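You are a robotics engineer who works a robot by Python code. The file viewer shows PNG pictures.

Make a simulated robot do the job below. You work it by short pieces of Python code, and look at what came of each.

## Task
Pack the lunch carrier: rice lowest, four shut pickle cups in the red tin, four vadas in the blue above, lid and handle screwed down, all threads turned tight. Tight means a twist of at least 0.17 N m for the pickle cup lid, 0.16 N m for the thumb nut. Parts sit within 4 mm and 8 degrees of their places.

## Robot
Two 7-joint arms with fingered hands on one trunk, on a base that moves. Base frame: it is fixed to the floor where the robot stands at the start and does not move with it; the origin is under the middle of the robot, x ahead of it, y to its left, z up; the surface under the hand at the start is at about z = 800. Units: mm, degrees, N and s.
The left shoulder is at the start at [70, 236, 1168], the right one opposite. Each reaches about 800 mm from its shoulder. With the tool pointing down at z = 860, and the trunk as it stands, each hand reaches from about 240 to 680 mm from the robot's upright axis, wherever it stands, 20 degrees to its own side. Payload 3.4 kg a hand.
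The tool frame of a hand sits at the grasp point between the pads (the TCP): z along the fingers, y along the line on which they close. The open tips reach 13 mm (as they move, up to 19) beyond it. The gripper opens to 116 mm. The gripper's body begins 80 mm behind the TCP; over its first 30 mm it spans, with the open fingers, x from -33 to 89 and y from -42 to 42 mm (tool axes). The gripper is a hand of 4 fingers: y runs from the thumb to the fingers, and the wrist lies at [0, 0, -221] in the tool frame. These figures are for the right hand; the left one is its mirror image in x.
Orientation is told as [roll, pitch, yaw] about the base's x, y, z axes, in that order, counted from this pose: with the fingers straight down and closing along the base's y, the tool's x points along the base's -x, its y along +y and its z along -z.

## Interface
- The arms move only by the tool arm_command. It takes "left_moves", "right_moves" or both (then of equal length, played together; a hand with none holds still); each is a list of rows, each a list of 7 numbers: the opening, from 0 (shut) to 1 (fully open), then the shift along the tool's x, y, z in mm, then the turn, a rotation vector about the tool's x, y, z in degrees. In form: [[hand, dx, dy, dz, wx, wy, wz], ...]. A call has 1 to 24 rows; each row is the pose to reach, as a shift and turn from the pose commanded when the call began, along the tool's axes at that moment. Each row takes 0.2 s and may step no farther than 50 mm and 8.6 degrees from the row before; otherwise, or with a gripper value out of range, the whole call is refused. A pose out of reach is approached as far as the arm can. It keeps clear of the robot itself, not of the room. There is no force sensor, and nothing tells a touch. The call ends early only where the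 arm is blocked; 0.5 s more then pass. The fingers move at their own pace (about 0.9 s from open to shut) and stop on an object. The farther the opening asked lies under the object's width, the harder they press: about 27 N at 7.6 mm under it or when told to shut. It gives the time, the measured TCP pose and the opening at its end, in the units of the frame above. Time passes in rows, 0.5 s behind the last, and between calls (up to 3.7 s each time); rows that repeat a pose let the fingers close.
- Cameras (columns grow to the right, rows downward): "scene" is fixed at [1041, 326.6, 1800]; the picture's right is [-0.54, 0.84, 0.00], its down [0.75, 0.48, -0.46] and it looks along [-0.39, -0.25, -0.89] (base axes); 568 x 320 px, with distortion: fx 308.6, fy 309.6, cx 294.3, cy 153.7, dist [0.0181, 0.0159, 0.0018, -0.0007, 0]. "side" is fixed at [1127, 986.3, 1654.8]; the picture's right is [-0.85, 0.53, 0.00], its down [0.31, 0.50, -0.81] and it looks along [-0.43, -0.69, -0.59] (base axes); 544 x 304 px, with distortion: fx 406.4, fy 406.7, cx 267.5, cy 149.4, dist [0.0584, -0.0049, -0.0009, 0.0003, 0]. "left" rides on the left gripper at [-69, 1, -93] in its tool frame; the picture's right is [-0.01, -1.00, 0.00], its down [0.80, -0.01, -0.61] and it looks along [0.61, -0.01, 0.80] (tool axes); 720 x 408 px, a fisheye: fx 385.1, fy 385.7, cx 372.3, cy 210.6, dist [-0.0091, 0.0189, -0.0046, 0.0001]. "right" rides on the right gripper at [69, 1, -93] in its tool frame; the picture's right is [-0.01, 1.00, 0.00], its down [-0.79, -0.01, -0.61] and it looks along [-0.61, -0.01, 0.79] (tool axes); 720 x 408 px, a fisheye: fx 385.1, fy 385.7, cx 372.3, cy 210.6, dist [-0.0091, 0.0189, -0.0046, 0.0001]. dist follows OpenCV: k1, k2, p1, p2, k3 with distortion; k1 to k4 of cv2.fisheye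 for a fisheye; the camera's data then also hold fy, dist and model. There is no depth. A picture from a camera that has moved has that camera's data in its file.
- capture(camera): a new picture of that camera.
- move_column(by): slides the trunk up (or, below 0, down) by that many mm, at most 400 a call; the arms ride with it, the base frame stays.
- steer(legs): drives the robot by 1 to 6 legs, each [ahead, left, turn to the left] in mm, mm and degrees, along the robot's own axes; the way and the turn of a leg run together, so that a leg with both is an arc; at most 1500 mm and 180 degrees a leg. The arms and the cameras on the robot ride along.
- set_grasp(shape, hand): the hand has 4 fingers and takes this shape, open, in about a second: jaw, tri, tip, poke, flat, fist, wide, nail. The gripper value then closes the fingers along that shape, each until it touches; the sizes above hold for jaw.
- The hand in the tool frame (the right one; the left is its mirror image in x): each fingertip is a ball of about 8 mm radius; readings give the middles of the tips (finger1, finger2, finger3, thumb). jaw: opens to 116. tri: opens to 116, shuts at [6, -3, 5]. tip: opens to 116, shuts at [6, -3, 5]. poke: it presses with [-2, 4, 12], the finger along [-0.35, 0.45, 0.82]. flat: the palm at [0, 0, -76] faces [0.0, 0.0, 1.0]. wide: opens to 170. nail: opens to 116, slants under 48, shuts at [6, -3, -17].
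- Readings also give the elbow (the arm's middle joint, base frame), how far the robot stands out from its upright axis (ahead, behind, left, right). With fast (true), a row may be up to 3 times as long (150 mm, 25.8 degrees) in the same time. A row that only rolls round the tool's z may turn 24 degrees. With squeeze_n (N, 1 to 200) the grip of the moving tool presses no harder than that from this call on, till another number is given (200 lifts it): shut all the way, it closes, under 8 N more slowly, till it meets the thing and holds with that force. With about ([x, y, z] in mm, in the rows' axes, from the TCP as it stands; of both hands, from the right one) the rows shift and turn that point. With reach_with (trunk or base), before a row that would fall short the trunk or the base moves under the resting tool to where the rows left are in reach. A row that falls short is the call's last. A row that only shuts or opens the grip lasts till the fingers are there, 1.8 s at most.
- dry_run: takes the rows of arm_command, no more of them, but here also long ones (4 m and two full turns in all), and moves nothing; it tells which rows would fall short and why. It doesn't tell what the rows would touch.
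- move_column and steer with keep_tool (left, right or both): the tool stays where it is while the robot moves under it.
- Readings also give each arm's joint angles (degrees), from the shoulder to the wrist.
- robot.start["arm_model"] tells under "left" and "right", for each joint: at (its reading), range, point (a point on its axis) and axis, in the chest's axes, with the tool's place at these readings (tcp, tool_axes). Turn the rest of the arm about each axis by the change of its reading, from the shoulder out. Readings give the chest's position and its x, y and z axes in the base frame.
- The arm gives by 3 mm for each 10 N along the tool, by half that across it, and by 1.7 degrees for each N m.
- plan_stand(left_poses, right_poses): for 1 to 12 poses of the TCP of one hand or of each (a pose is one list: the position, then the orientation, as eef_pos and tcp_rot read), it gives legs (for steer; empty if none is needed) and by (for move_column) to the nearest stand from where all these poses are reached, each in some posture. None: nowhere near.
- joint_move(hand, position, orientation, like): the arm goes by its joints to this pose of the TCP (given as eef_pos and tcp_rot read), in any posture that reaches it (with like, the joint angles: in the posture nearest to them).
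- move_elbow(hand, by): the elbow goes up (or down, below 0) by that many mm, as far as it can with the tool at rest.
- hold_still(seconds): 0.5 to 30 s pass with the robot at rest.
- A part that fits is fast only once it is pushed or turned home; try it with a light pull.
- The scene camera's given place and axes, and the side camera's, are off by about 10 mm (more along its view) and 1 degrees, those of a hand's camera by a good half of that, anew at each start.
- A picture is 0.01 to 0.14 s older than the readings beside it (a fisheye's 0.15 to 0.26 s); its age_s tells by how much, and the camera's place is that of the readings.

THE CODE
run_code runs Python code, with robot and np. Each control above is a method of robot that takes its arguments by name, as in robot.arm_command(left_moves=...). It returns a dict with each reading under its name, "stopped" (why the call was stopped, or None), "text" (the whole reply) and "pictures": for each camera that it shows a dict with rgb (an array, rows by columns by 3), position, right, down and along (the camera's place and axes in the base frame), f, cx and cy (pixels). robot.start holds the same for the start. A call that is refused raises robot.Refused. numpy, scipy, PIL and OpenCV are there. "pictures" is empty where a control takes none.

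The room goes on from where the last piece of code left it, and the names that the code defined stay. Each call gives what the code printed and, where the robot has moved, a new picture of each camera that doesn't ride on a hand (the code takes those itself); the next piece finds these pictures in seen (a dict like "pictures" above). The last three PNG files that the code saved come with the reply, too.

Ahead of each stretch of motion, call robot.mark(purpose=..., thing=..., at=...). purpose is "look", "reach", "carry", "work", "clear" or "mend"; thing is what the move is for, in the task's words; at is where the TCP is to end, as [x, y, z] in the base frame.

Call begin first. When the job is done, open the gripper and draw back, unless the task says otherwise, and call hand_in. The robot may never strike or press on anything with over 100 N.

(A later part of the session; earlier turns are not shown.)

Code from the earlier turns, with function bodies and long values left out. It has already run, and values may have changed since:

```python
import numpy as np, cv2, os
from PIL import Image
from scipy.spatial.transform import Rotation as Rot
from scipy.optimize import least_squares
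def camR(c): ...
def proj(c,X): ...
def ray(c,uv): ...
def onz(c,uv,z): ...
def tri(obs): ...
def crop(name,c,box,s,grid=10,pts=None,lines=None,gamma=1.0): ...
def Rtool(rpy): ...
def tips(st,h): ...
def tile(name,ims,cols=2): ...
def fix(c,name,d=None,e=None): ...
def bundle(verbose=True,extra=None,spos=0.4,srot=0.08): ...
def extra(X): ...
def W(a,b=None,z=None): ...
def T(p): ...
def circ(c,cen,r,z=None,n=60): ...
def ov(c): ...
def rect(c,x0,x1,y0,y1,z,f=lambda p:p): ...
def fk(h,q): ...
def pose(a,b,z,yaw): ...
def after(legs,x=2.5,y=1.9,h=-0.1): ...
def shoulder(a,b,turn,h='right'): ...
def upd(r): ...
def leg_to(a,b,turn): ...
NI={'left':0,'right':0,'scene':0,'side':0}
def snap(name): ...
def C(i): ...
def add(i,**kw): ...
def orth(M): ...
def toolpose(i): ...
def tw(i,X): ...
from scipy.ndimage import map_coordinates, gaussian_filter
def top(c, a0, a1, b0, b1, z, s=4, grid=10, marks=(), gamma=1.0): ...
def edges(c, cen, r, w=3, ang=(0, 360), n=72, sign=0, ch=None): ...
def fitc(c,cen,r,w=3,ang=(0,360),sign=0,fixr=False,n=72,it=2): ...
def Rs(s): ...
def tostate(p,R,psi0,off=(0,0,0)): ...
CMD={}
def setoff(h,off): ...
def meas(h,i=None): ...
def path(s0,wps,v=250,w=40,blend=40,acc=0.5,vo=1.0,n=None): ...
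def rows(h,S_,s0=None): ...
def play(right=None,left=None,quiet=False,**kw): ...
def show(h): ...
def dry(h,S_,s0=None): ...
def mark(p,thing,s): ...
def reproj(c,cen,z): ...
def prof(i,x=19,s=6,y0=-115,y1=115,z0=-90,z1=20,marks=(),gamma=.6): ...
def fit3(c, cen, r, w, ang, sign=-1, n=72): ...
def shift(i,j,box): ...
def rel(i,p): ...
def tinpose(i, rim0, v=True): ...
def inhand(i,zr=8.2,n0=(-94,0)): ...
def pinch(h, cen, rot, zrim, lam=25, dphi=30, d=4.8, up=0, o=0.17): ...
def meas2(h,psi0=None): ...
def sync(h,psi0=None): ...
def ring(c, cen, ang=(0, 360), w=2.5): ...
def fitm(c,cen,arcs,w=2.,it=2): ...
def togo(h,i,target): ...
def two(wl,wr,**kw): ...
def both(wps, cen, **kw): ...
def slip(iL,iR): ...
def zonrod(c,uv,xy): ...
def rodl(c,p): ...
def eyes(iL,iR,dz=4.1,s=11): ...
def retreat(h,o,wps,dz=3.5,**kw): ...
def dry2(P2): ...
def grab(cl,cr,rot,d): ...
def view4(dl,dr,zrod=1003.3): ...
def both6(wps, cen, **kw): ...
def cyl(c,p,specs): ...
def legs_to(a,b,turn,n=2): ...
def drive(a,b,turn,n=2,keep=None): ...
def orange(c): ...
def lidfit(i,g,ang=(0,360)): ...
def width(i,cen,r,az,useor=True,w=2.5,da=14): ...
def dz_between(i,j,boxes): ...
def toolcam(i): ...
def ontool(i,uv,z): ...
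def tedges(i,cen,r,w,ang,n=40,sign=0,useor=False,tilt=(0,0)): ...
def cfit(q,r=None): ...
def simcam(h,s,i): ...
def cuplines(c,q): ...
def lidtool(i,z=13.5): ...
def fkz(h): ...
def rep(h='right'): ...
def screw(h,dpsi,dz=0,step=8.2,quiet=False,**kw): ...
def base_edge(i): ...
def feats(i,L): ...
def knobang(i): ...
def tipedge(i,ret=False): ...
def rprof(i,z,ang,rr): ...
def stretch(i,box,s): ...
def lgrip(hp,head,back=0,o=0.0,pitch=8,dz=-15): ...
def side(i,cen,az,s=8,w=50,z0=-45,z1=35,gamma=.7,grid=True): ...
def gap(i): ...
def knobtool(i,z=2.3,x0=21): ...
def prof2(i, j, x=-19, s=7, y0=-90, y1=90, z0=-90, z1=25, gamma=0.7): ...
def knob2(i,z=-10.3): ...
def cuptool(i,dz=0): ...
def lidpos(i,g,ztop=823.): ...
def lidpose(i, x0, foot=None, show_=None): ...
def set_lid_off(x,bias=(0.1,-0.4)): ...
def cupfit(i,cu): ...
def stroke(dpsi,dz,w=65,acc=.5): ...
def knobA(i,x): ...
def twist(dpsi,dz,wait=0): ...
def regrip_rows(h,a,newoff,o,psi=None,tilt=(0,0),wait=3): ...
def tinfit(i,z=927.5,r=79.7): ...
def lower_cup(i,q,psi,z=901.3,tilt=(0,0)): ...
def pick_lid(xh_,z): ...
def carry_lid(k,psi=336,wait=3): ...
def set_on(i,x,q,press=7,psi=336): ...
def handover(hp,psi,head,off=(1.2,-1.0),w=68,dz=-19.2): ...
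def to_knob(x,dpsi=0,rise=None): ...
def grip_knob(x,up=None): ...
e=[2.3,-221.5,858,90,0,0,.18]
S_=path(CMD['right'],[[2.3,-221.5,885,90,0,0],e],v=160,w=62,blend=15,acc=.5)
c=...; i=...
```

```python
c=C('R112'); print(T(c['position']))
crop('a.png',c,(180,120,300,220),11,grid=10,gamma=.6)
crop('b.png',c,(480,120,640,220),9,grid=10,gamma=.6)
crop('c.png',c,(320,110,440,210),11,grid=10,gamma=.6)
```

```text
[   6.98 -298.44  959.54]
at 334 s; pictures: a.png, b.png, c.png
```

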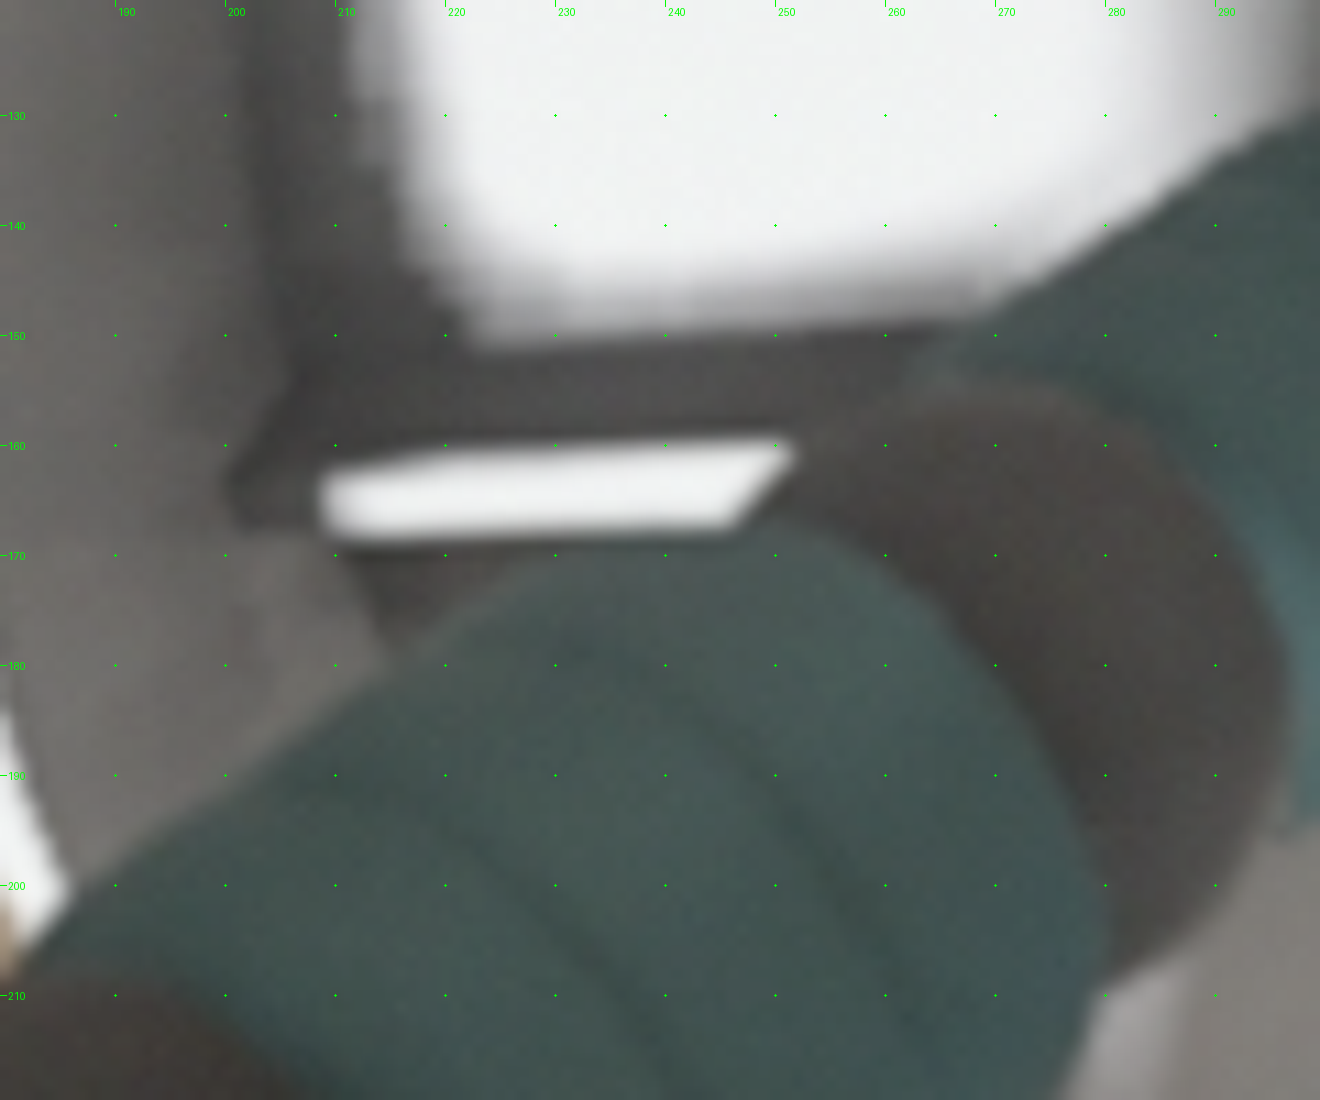

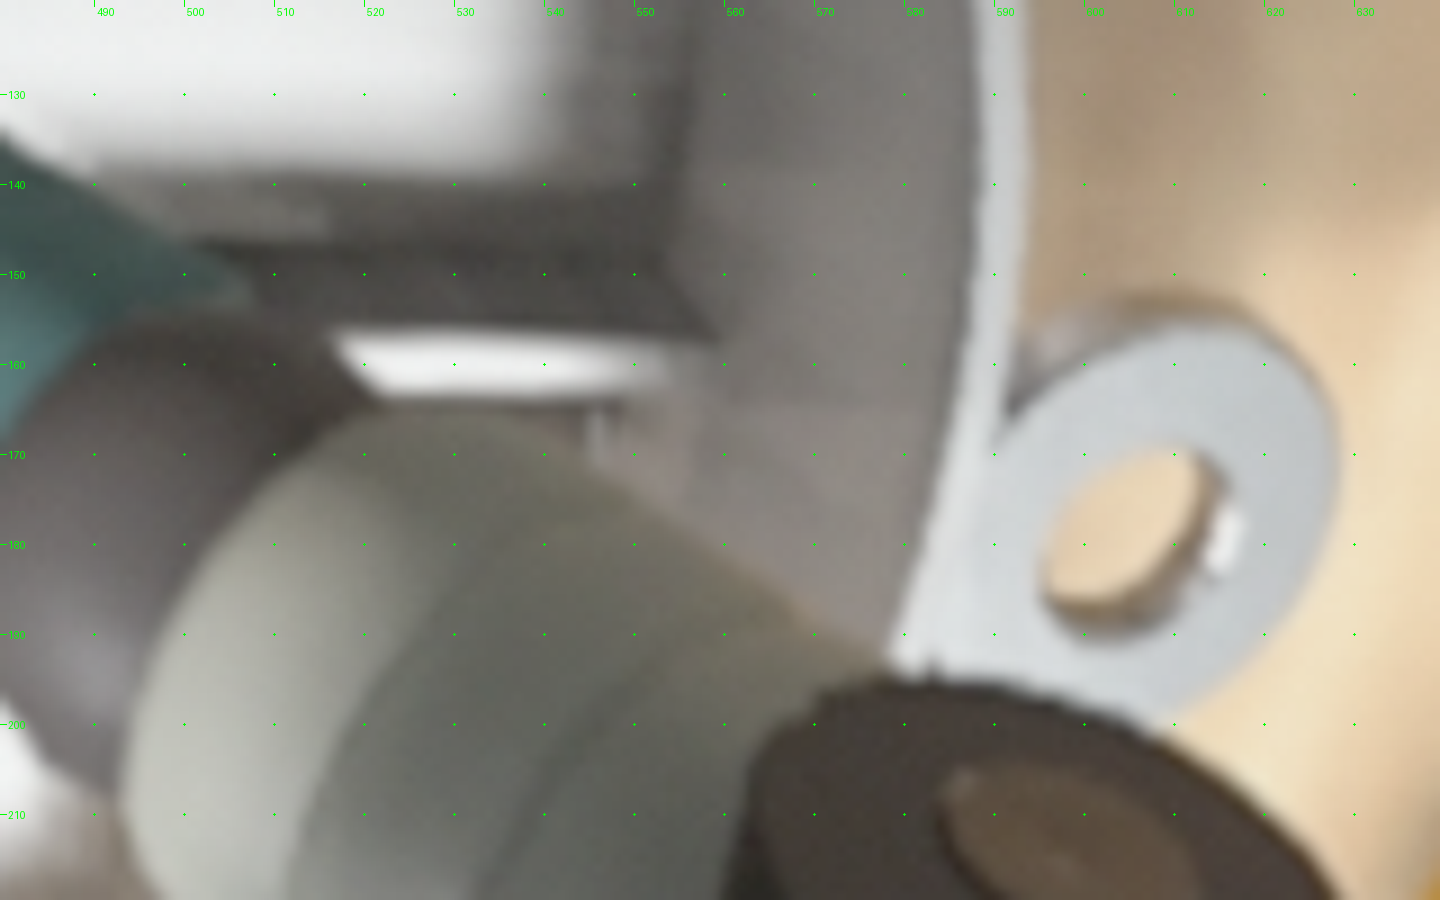

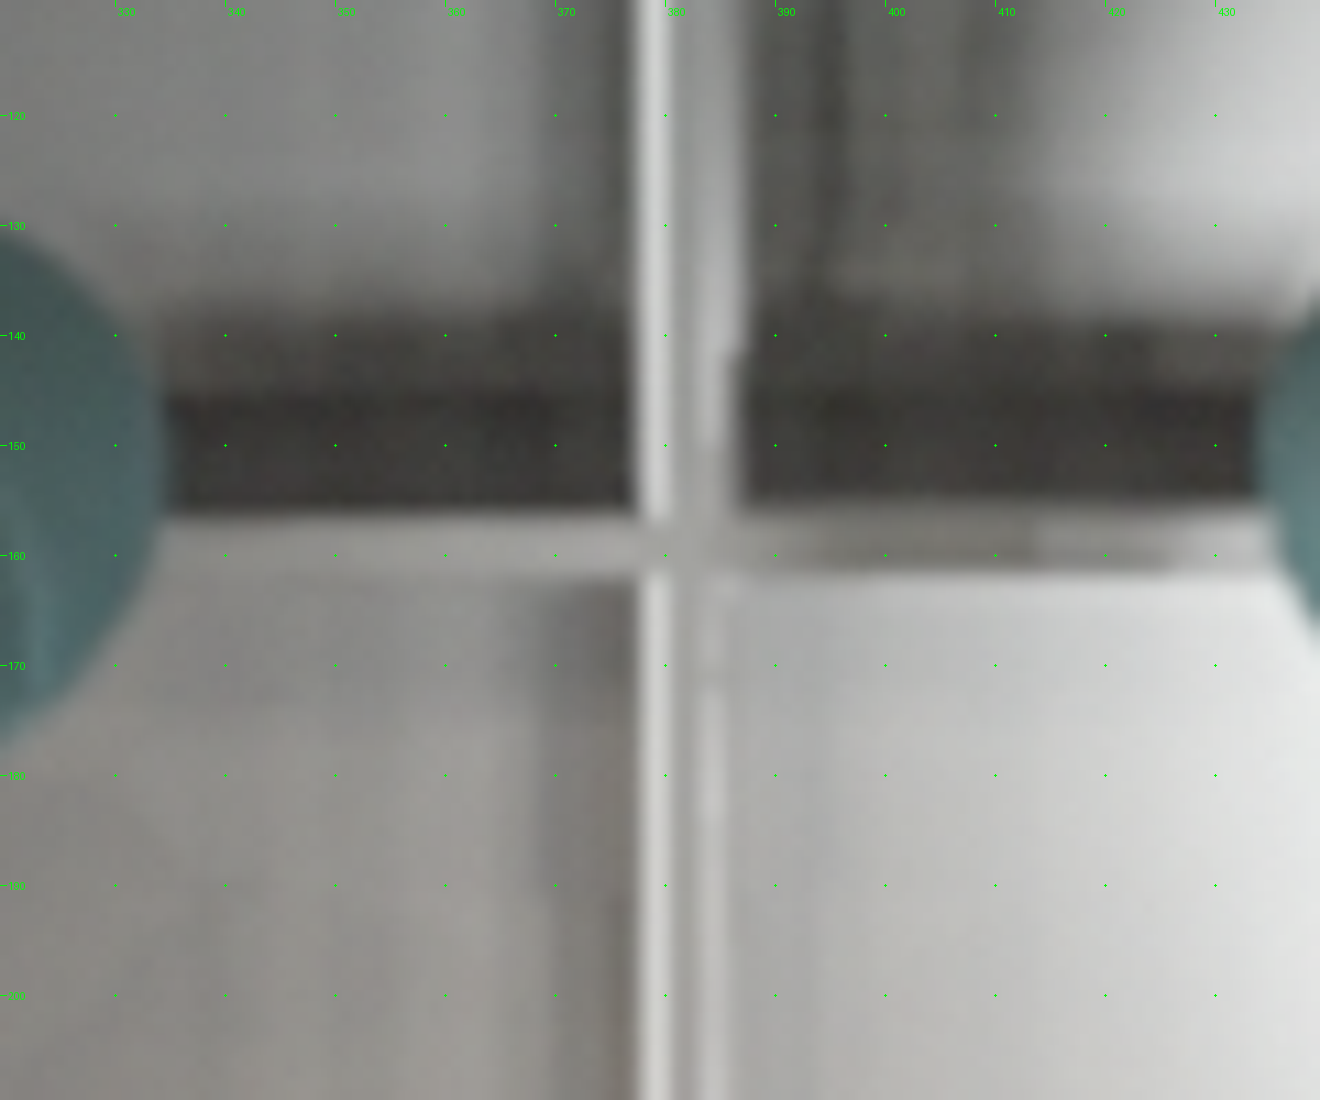

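```python
from scipy.optimize import brentq
def span(c,u1,u2,L):
    f=lambda z:np.linalg.norm(np.diff(T(onz(c,np.array([u1,u2],float),z)),axis=0))-L
    z=brentq(f,700,c['position'][2]-5); q=T(onz(c,np.array([u1,u2],float),z)); return round(z,1),q.round(1),q.mean(0).round(1)
print('top',span(c,(200,162),(559.5,157.5),155.4))
print('bot',span(c,(206.5,152.5),(553.5,147),155.4))
for v in(145,156,162):
    print(v,[ (z,T(onz(c,np.array([[370,v]],float),z))[0,1].round(1)) for z in(812,814,816,818,822,824,826,828)])
print('eye',span(c,(153.5,187),(606.5,179.5),186))
for z in(840,842,844): print(z,fitc(c,(94,-222,z),5,2,(0,360),n=60,it=3),fitc(c,(-92,-222,z),5,2,(0,360),n=60,it=3))
for z in(844,845,846,847,848): print(z,fitc(c,(1,-221.5,z),80,1.5,(0,360),n=180,it=3))
```

```text
top (825.1, array([[  80.2, -222.3,  825.1],
       [ -75.2, -222.7,  825.1]]), array([   2.5, -222.5,  825.1]))
bot (817.2, array([[  80. , -222.5,  817.2],
       [ -75.4, -223.6,  817.2]]), array([   2.3, -223. ,  817.2]))
145 [(812, np.float64(-220.4)), (814, np.float64(-221.5)), (816, np.float64(-222.6)), (818, np.float64(-223.6)), (822, np.float64(-225.7)), (824, np.float64(-226.8)), (826, np.float64(-227.8)), (828, np.float64(-228.9))]
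156 [(812, np.float64(-215.0)), (814, np.float64(-216.1)), (816, np.float64(-217.2)), (818, np.float64(-218.4)), (822, np.float64(-220.6)), (824, np.float64(-221.8)), (826, np.float64(-222.9)), (828, np.float64(-224.0))]
162 [(812, np.float64(-211.9)), (814, np.float64(-213.1)), (816, np.float64(-214.3)), (818, np.float64(-215.4)), (822, np.float64(-217.8)), (824, np.float64(-218.9)), (826, np.float64(-220.1)), (828, np.float64(-221.3))]
eye (842.7, array([[  95.6, -221.9,  842.7],
       [ -90.4, -223.1,  842.7]]), array([   2.6, -222.5,  842.7]))
840 (array([  96.82, -220.4 ,  840.  ]), np.float64(5.05), 0.13, 60) (array([ -92.01, -220.77,  840.  ]), np.float64(5.23), 0.23, 59)
842 (array([  95.32, -221.7 ,  842.  ]), np.float64(4.97), 0.12, 60) (array([ -90.89, -222.16,  842.  ]), np.float64(5.5), 0.11, 50)
844 (array([  93.83, -223.01,  844.  ]), np.float64(4.88), 0.13, 60) (array([ -89.22, -223.46,  844.  ]), np.float64(5.4), 0.11, 49)
844 (array([   1.1 , -220.78,  844.  ]), np.float64(80.49), 0.19, 99)
845 (array([   1.12, -221.31,  845.  ]), np.float64(79.87), 0.2, 103)
846 (array([   1.19, -220.94,  846.  ]), np.float64(79.6), 0.28, 123)
847 (array([   1.24, -221.56,  847.  ]), np.float64(78.94), 0.26, 126)
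848 (array([   0.95, -221.9 ,  848.  ]), np.float64(78.67), 0.21, 95)
at 334 s; pictures: none, as the robot has not moved
```

```python
tg=togo('right','R112',[2.4,-221.8,825.6,90.2,0,0,.075]); tg[4:6]=[.2,.1]; print(tg)
S_=path(CMD['right'],[[tg[0],tg[1],840,tg[3],tg[4],tg[5],.09],tg],v=70,blend=6,acc=.4); print(S_.round(2))
play(right=S_); rep(); i='R%d'%NI['right']; c=C(i)
def blue(i,z0=842,cen=(2.4,-221.8),ang=0):
    c=C(i); d=93*np.array([np.cos(np.radians(ang)),np.sin(np.radians(ang))]); z=z0; 
    for k in range(3):
        e1=fitc(c,(*(cen+d),z),5.1,2,(0,360),n=60,it=3); e2=fitc(c,(*(cen-d),z),5.1,2,(0,360),n=60,it=3)
        u=proj(c,W(np.array([e1[0],e2[0]]))); z,q,m=span(c,u[0],u[1],186); cen=m[:2]; d=(q[0]-q[1])[:2]/2
    return m,round(np.degrees(np.arctan2(d[1],d[0])),2),e1[1:],e2[1:]
print(blue('R112')); print(blue(i))
Image.fromarray(c['rgb']).resize((1440,816)).save('b.png'); crop('a.png',c,(300,110,460,260),8,grid=10,gamma=.6)
```

```text
[   1.94 -220.37  827.27   90.44    0.2     0.1     0.07]
[[   2.25 -221.34  855.54   90.06    0.03    0.01    0.17]
 [   2.1  -220.88  848.16   90.24    0.11    0.05    0.13]
 [   1.95 -220.39  837.14   90.43    0.2     0.1     0.09]
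 [   1.94 -220.37  829.74   90.44    0.2     0.1     0.08]
 [   1.94 -220.37  827.27   90.44    0.2     0.1     0.08]]
right R113 t 335.2 meas [   2.86 -221.23  828.44   90.23    0.22    0.14] err [ 0.91 -0.86  1.17 -0.22  0.02  0.04] w 14.2 
  q [53.8, 88.3, -73.1, 88.2, -90.6, 70.6, 29.6] elbow [-263. -338. 1156.] chest z 1169.7 
  tips [[18.7, 14.1, 4.2], [-19.4, 14.3, 4.1], [-18.9, -14.3, 3.9], [19.4, -14.2, 4.9]]
  cmd [   1.94 -220.37  827.27   90.44    0.2     0.1     0.08] read [   1.3  -219.88  827.2    90.2    -0.      0.1 ] fk [  -1.2 -221.8  828.8] [140.0, -200.0]
(array([   2.2, -222. ,  842.1]), np.float64(0.12), (np.float64(4.96), 0.18, 60), (np.float64(5.47), 0.12, 55))
(array([   2.4, -221.6,  843.8]), np.float64(0.18), (np.float64(4.83), 0.11, 60), (np.float64(5.53), 0.08, 50))
at 335 s; pictures: scene, side, b.png, a.png
```

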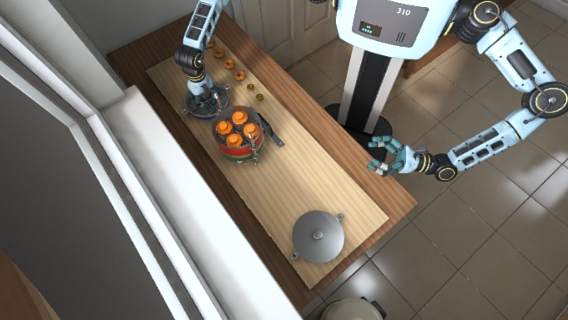

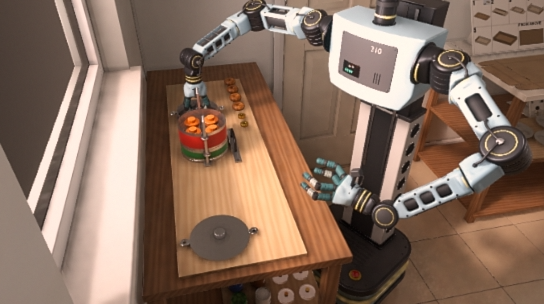

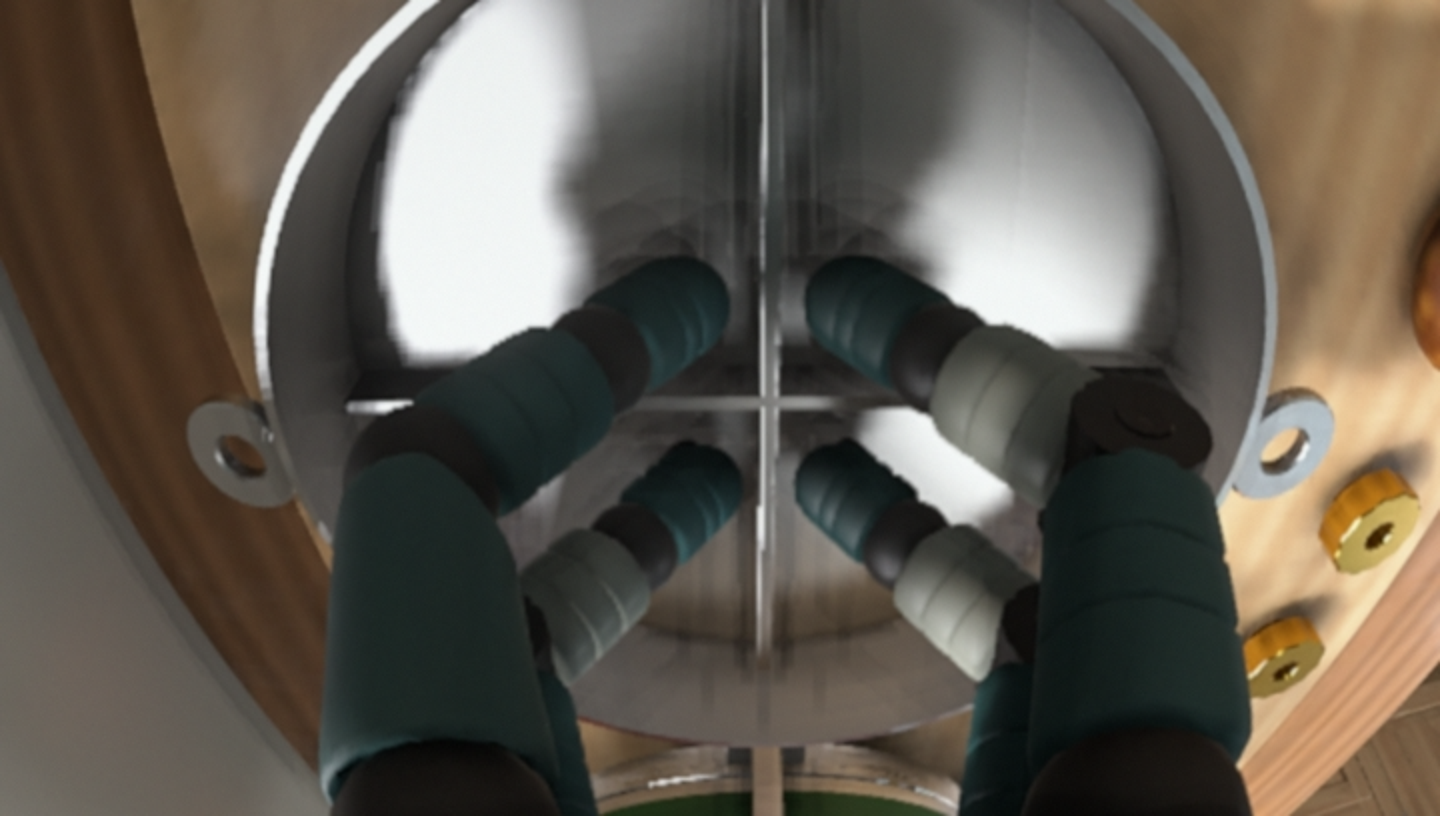

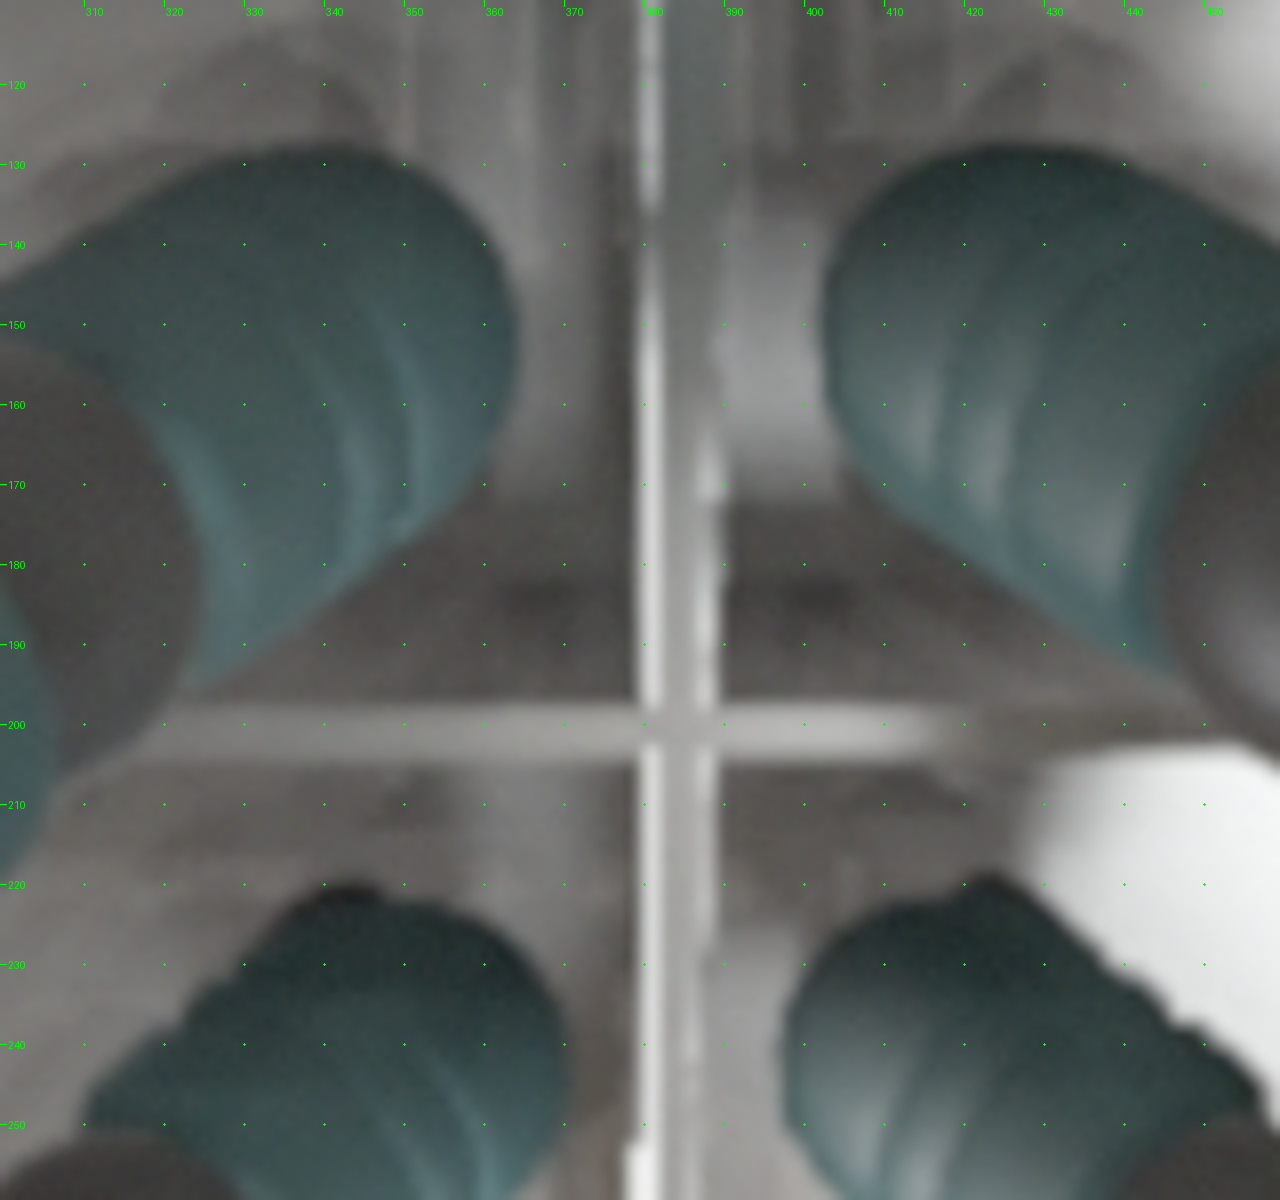

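```python
crop('a.png',c,(150,150,250,230),12,grid=10,gamma=.6)
crop('b.png',c,(520,150,620,230),12,grid=10,gamma=.6)
for v in(173,197.5,204.5):
    print(v,[ (z,ontool('R113',np.array([[370,v]],float),z)[0,0].round(1)) for z in(4,6,8,10,12,14,15,16,18)])
cc_,p_,R_=toolcam('R113'); m=blue('R113')[0]; print((W(m)-p_)@R_)
```

```text
173 [(4, np.float64(11.5)), (6, np.float64(10.3)), (8, np.float64(9.0)), (10, np.float64(7.8)), (12, np.float64(6.5)), (14, np.float64(5.3)), (15, np.float64(4.7)), (16, np.float64(4.1)), (18, np.float64(2.8))]
197.5 [(4, np.float64(2.1)), (6, np.float64(0.7)), (8, np.float64(-0.7)), (10, np.float64(-2.2)), (12, np.float64(-3.6)), (14, np.float64(-5.0)), (15, np.float64(-5.7)), (16, np.float64(-6.5)), (18, np.float64(-7.9))]
204.5 [(4, np.float64(-0.7)), (6, np.float64(-2.2)), (8, np.float64(-3.7)), (10, np.float64(-5.2)), (12, np.float64(-6.7)), (14, np.float64(-8.2)), (15, np.float64(-8.9)), (16, np.float64(-9.6)), (18, np.float64(-11.1))]
[  0.41   0.4  -10.36]
at 335 s; pictures: a.png, b.png
```

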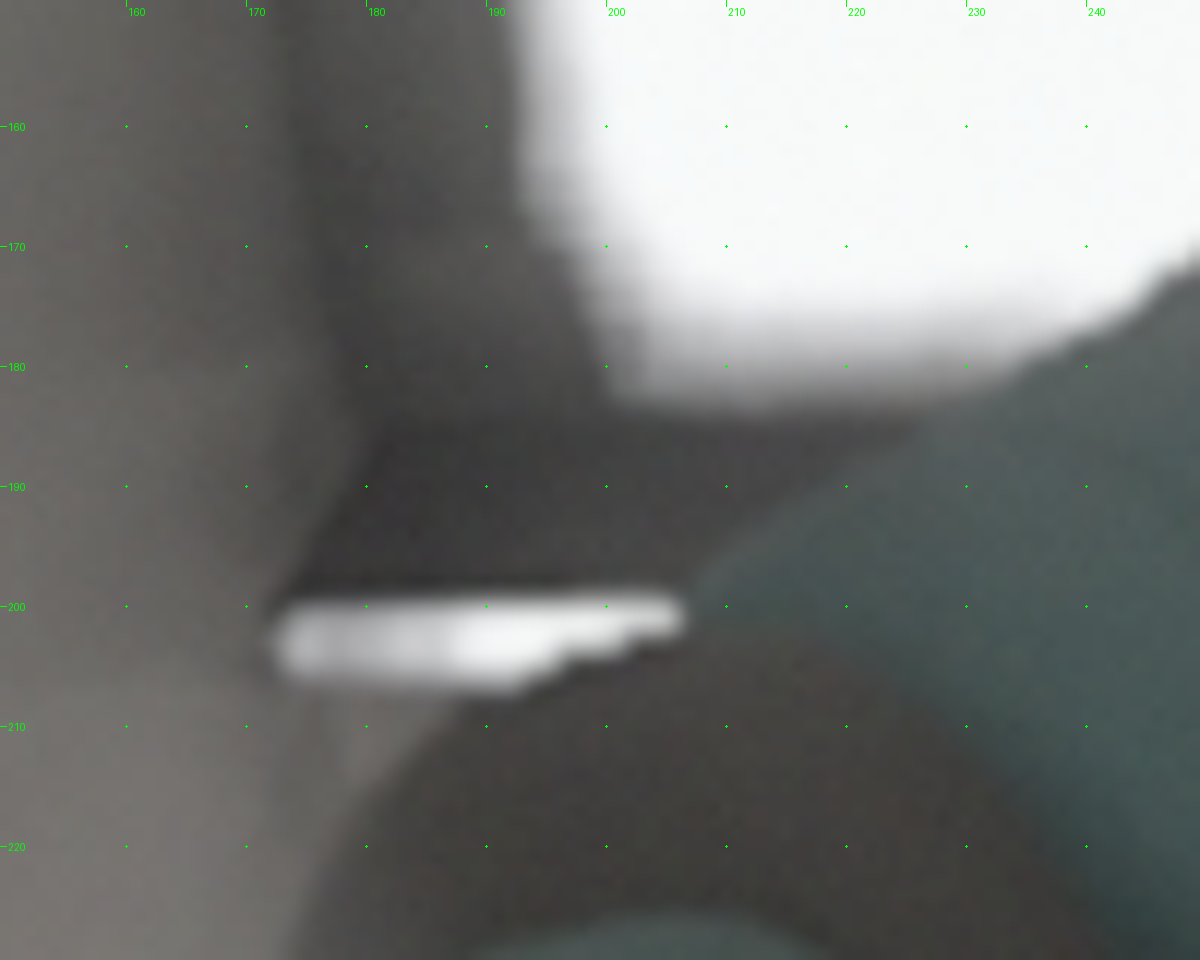

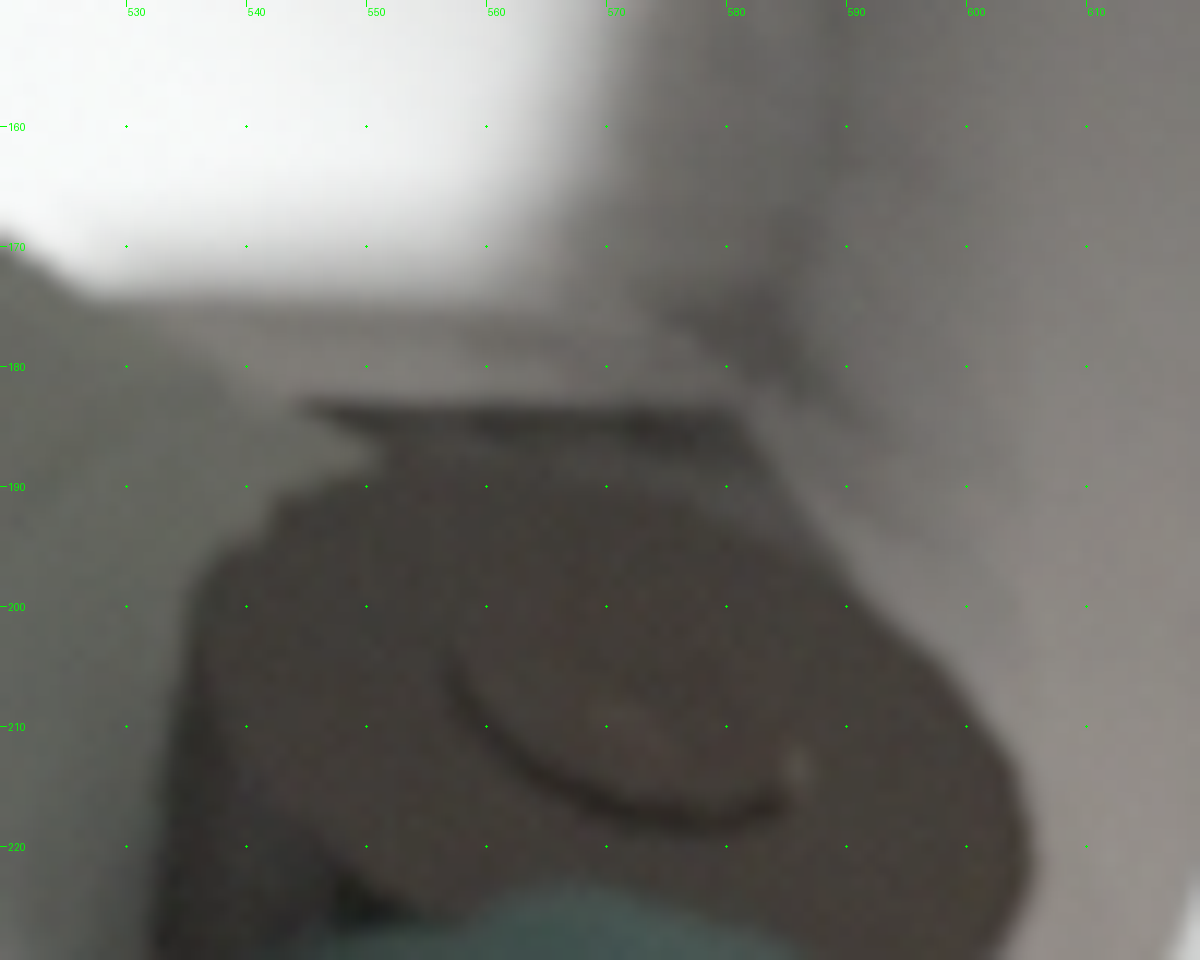

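```python
for nm,u1,u2 in(('bot',(180.5,185),(581,183.5)),('top',(172,199.5),(590.3,198))):
    z,q,m=span(c,u1,u2,155.4); print(nm,z,((W(q)-p_)@R_).round(1))
```

```text
bot 818.4 [[  1.1 -77.6  15.3]
 [  1.   77.8  14.8]]
top 827.3 [[  0.7 -77.5   6.4]
 [  0.5  77.9   5.9]]
at 335 s; pictures: none, as the robot has not moved
```

```python
def intool(i,**kw):
    m,ang,_,_=blue(i,**kw); c,p,R=toolcam(i); return ((W(m)-p)@R).round(2),m,ang
g=CMD['right'].copy(); g[2]-=2.2; g[0]-=.3; g[6]=.04; s=g.copy(); s[6]=0
play(right=[g,g,g,s,s,s,s],squeeze_n=14); rep(); i='R%d'%NI['right']; print(intool(i)); c=C(i)
crop('a.png',c,(300,110,460,260),8,grid=10,gamma=.6)
```

```text
right R114 t 336.7 meas [   1.71 -221.16  826.24   90.12    0.1     0.13] err [ 0.06 -0.8   1.17 -0.32 -0.1   0.03] w 9.0 
  q [53.6, 88.3, -73.2, 88.3, -90.6, 70.2, 29.7] elbow [-266. -336. 1155.] chest z 1169.7 
  tips [[19.2, 6.0, 2.9], [-18.8, 7.6, 2.0], [-19.0, -6.9, 1.3], [19.5, -8.4, 2.1]]
  cmd [   1.64 -220.37  825.07   90.44    0.2     0.1     0.  ] read [   0.48 -220.58  824.7    90.1     0.      0.1 ] fk [  -1.6 -221.4  827.1] [140.0, -200.0]
(array([  0.68,  -0.02, -12.25]), array([   1.7, -221.8,  843.5]), np.float64(0.22))
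at 337 s; pictures: scene, side, a.png
```

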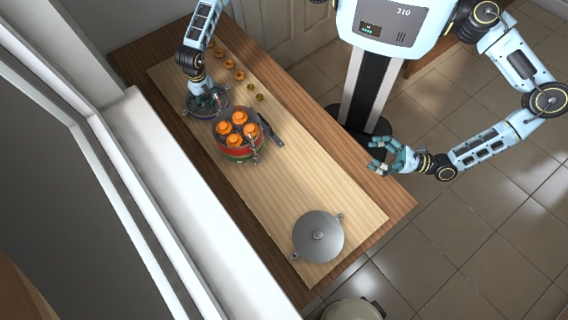

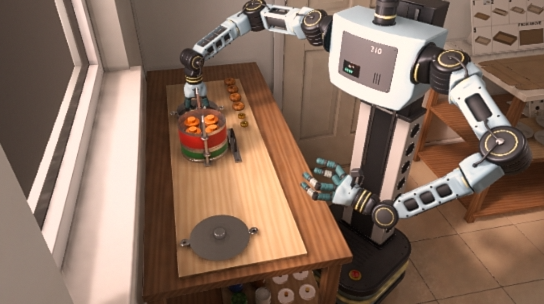

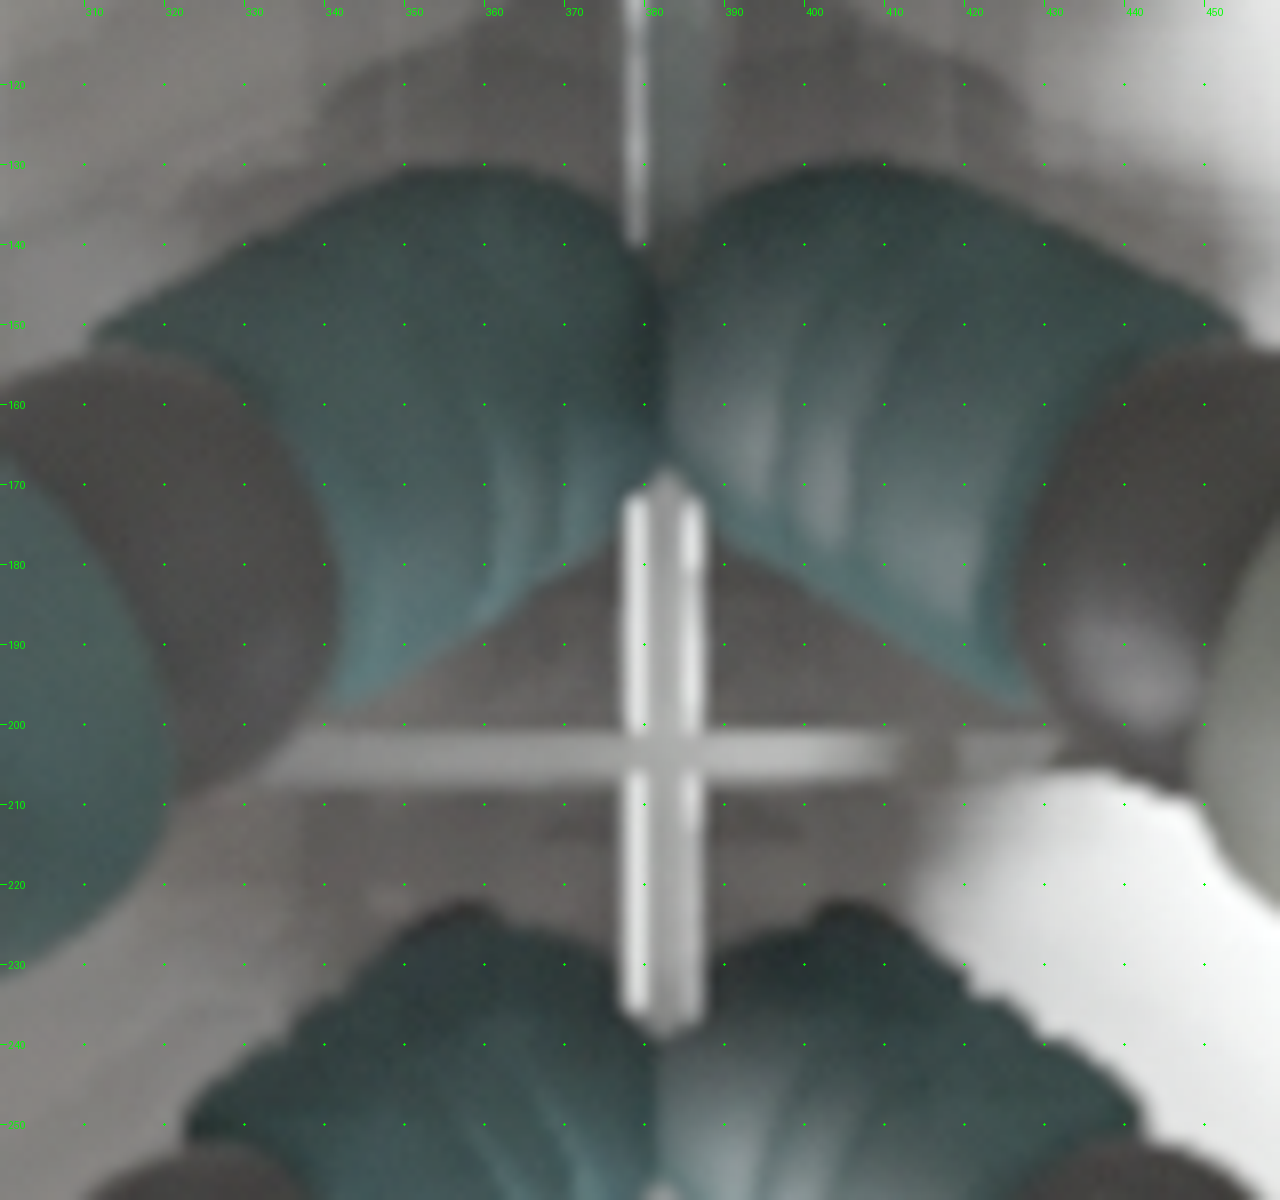

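```python
g=CMD['right'].copy(); e=g.copy(); e[2]+=9
mark('carry','blue tin',[0,0.8,945])
play(right=path(g,[e],v=25,acc=.3)); rep(); i='R%d'%NI['right']; print(intool(i,z0=850)); c=C(i)
crop('a.png',c,(300,110,460,260),8,grid=10,gamma=.6)
Image.fromarray(c['rgb']).resize((1440,816)).save('b.png')
```

```text
right R115 t 337.9 meas [   2.86 -221.41  833.25   90.23    0.18    0.13] err [ 1.21 -1.04 -0.83 -0.22 -0.02  0.03] w 9.0 
  q [54.1, 88.8, -72.5, 88.9, -90.6, 71.4, 29.7] elbow [-267. -339. 1159.] chest z 1170.1 
  tips [[19.2, 6.0, 2.9], [-18.8, 7.6, 2.0], [-19.0, -6.9, 1.3], [19.5, -8.4, 2.1]]
  cmd [   1.64 -220.37  834.07   90.44    0.2     0.1     0.  ] read [   1.14 -220.68  833.8    90.2    -0.      0.2 ] fk [  -1.3 -221.1  835.1] [140.0, -200.0]
(array([  0.63,  -0.19, -12.25]), array([   3. , -222. ,  850.5]), np.float64(0.83))
at 338 s; pictures: scene, side, a.png, b.png
```

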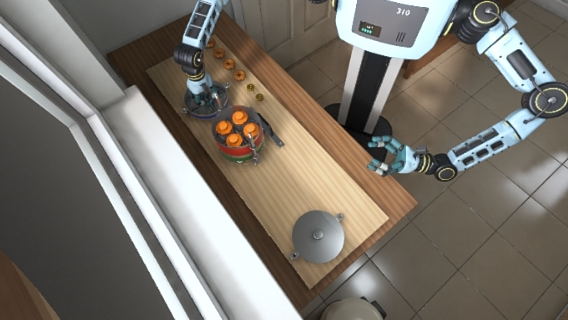

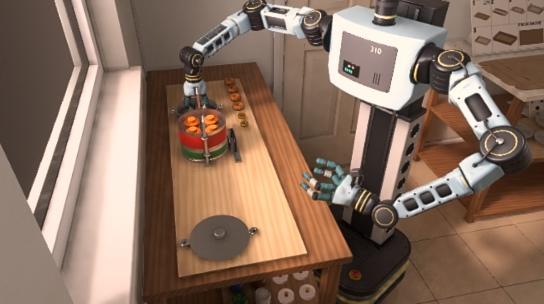

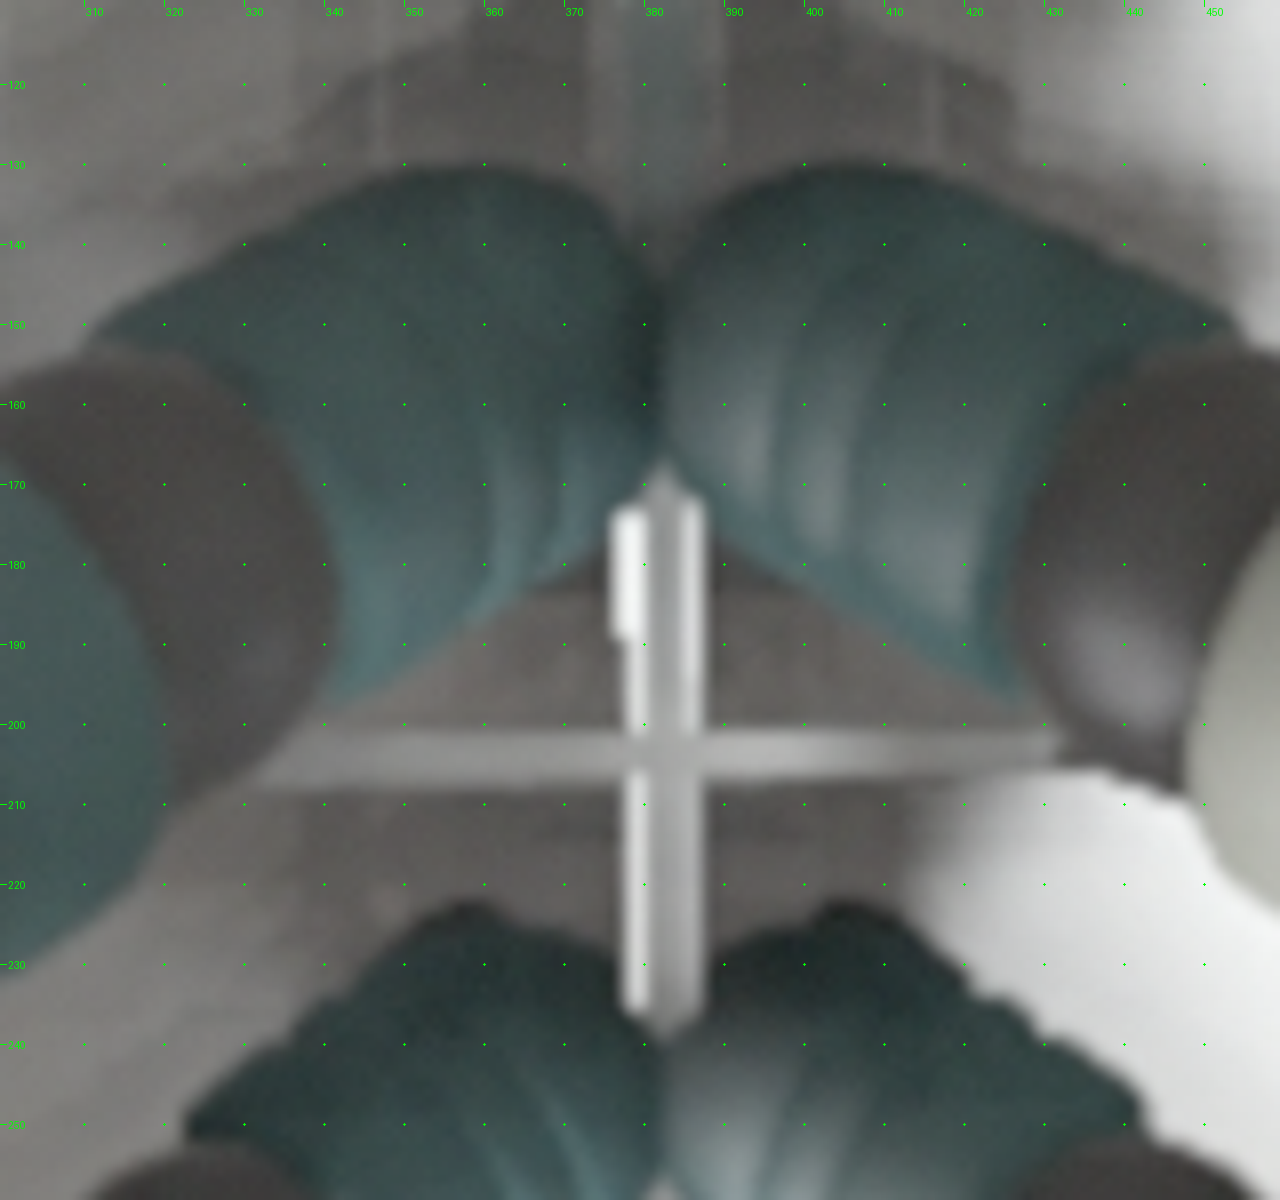

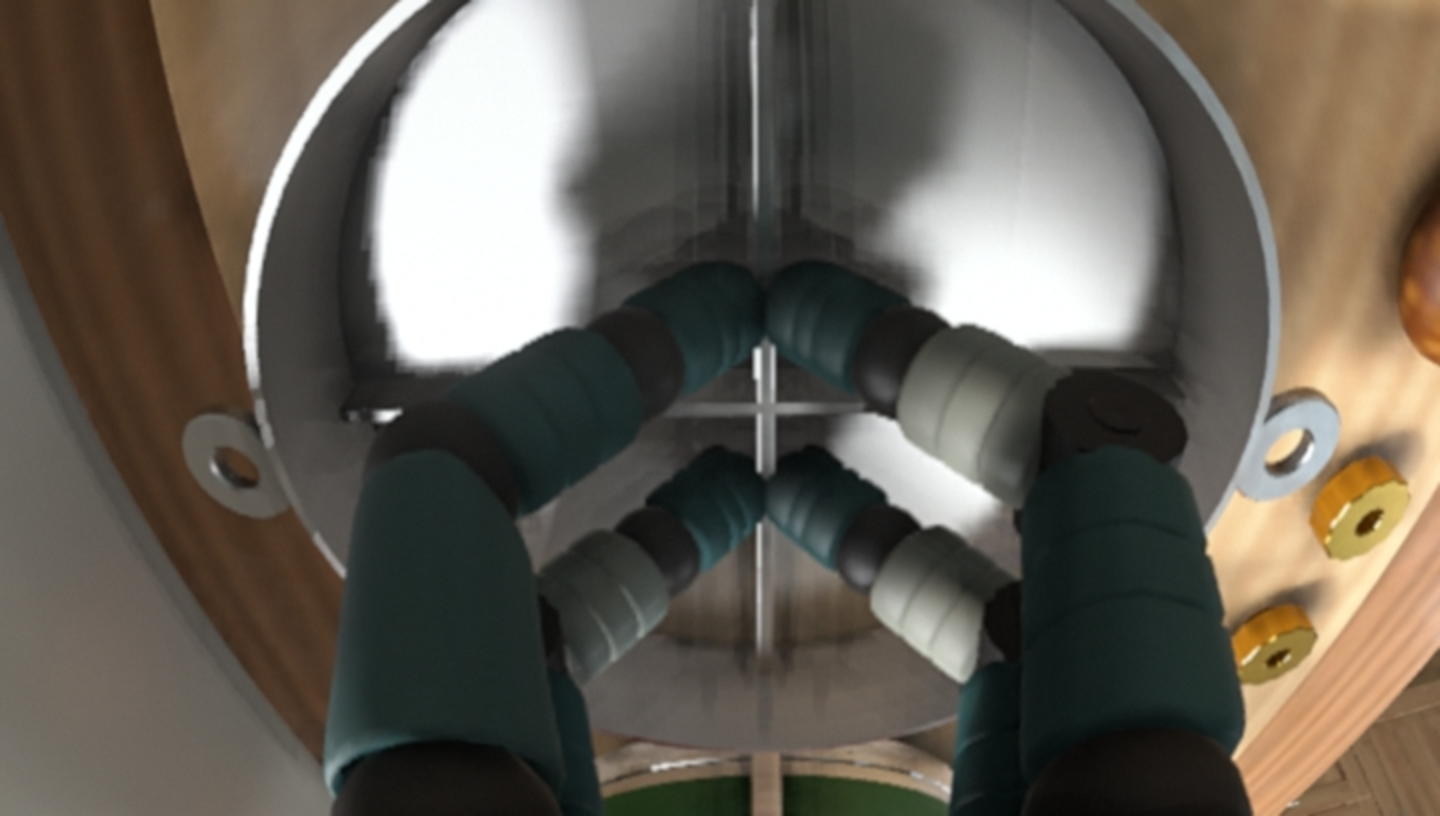

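```python
def tinmodel():
    # edge samples in the tin frame (z down, origin at eyelet top level; y through the eyelets): point, normal
    P=[];N=[];K=[]
    for t in np.radians(np.r_[np.arange(40,82,1.5),np.arange(-82,-40,1.5),np.arange(148,212,2)]):
        n=np.array([np.cos(t),np.sin(t),0])
        for r_,k in((80,0),(77.7,1)): P.append(n*r_+[0,0,-3.7]); N.append(n); K.append(k)
    for sg in(1,-1):
        for t in np.radians(np.arange(0,360,10)):
            n=np.array([np.cos(t),np.sin(t),0])
            P.append(n*5.1+[0,93*sg,0]); N.append(n); K.append(2)
            if n[1]*sg>-.3 and n[0]<.5: P.append(n*12+[0,93*sg,0]); N.append(n); K.append(3)
    for y in np.r_[np.arange(-14,-3,1.5),np.arange(4,14,1.5)]:
        for sg in(1,-1): P.append([1.3*sg,y,16.8]); N.append([1,0,0]); K.append(4)
    for x in np.r_[np.arange(-8,-2,1.5),np.arange(3,9,1.5),np.arange(30,60,3),np.arange(-74,-45,3)]:
        for sg in(1,-1): P.append([x,1.3*sg,16.8]); N.append([0,1,0]); K.append(5)
    return np.array(P,float),np.array(N,float),np.array(K)
def posefit(i,x0,model,ws=(1.8,1.1,.8),show_=None,off=None):
    P,N,K=model; c,p,R=toolcam(i); x=np.array(x0,float); img=np.stack([gaussian_filter(c['rgb'][...,j]/255.,.6) for j in range(3)],-1)
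    pr=lambda x,Q:proj(c,p+(Q@Rot.from_rotvec(x[3:],degrees=True).as_matrix().T+x[:3])@R.T)
    for w in ws:
        rr=np.arange(-w,w+.01,.04); uv=pr(x,(P[:,None]+N[:,None]*rr[None,:,None]).reshape(-1,3))
        V=np.stack([map_coordinates(img[...,j],[uv[:,1],uv[:,0]],order=3,mode='nearest') for j in range(3)],-1).reshape(len(P),len(rr),3)
        g=np.linalg.norm(np.gradient(V,axis=1),axis=2); kk=g.argmax(1); U=uv.reshape(len(P),-1,2)[np.arange(len(P)),kk]
        ok=(kk>1)&(kk<len(rr)-2)&(U[:,1]>2)&(U[:,1]<405)&(g.max(1)>.002)
        Tn=np.cross([0,0,1.],N); t_=pr(x,P+Tn*.1)-pr(x,P); t_/=np.linalg.norm(t_,axis=1)[:,None]; n_=np.stack([-t_[:,1],t_[:,0]],1)
        s=least_squares(lambda x:((pr(x,P)-U)*n_).sum(1)[ok],x,loss='cauchy',f_scale=.6); x=s.x
    if show_: crop(show_,c,(60,0,720,408),2.2,grid=0,pts=U[ok])
    return x.round(2),round(float(np.median(abs(s.fun))),2),int(ok.sum())
TM=tinmodel()
for i,z in(('R113',-10.4),('R114',-12.25),('R115',-12.25)): print(i,posefit(i,[.6,0,z,0,0,0],TM,show_='a.png'),meas('right',i)[0].round(2))
```

```text
R113 (array([  0.68,   0.17, -10.53,  -0.14,   0.24,  -0.01]), 0.43, 265) [   2.86 -221.23  828.44   90.23    0.22    0.14]
R114 (array([  0.88,  -0.57, -12.36,  -0.28,   0.29,  -0.42]), 0.53, 272) [   1.71 -221.16  826.24   90.12    0.1     0.13]
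R115 (array([  1.  ,  -0.66, -12.57,  -0.41,  -0.35,  -0.92]), 0.44, 259) [   2.86 -221.41  833.25   90.23    0.18    0.13]
at 338 s; pictures: a.png
```

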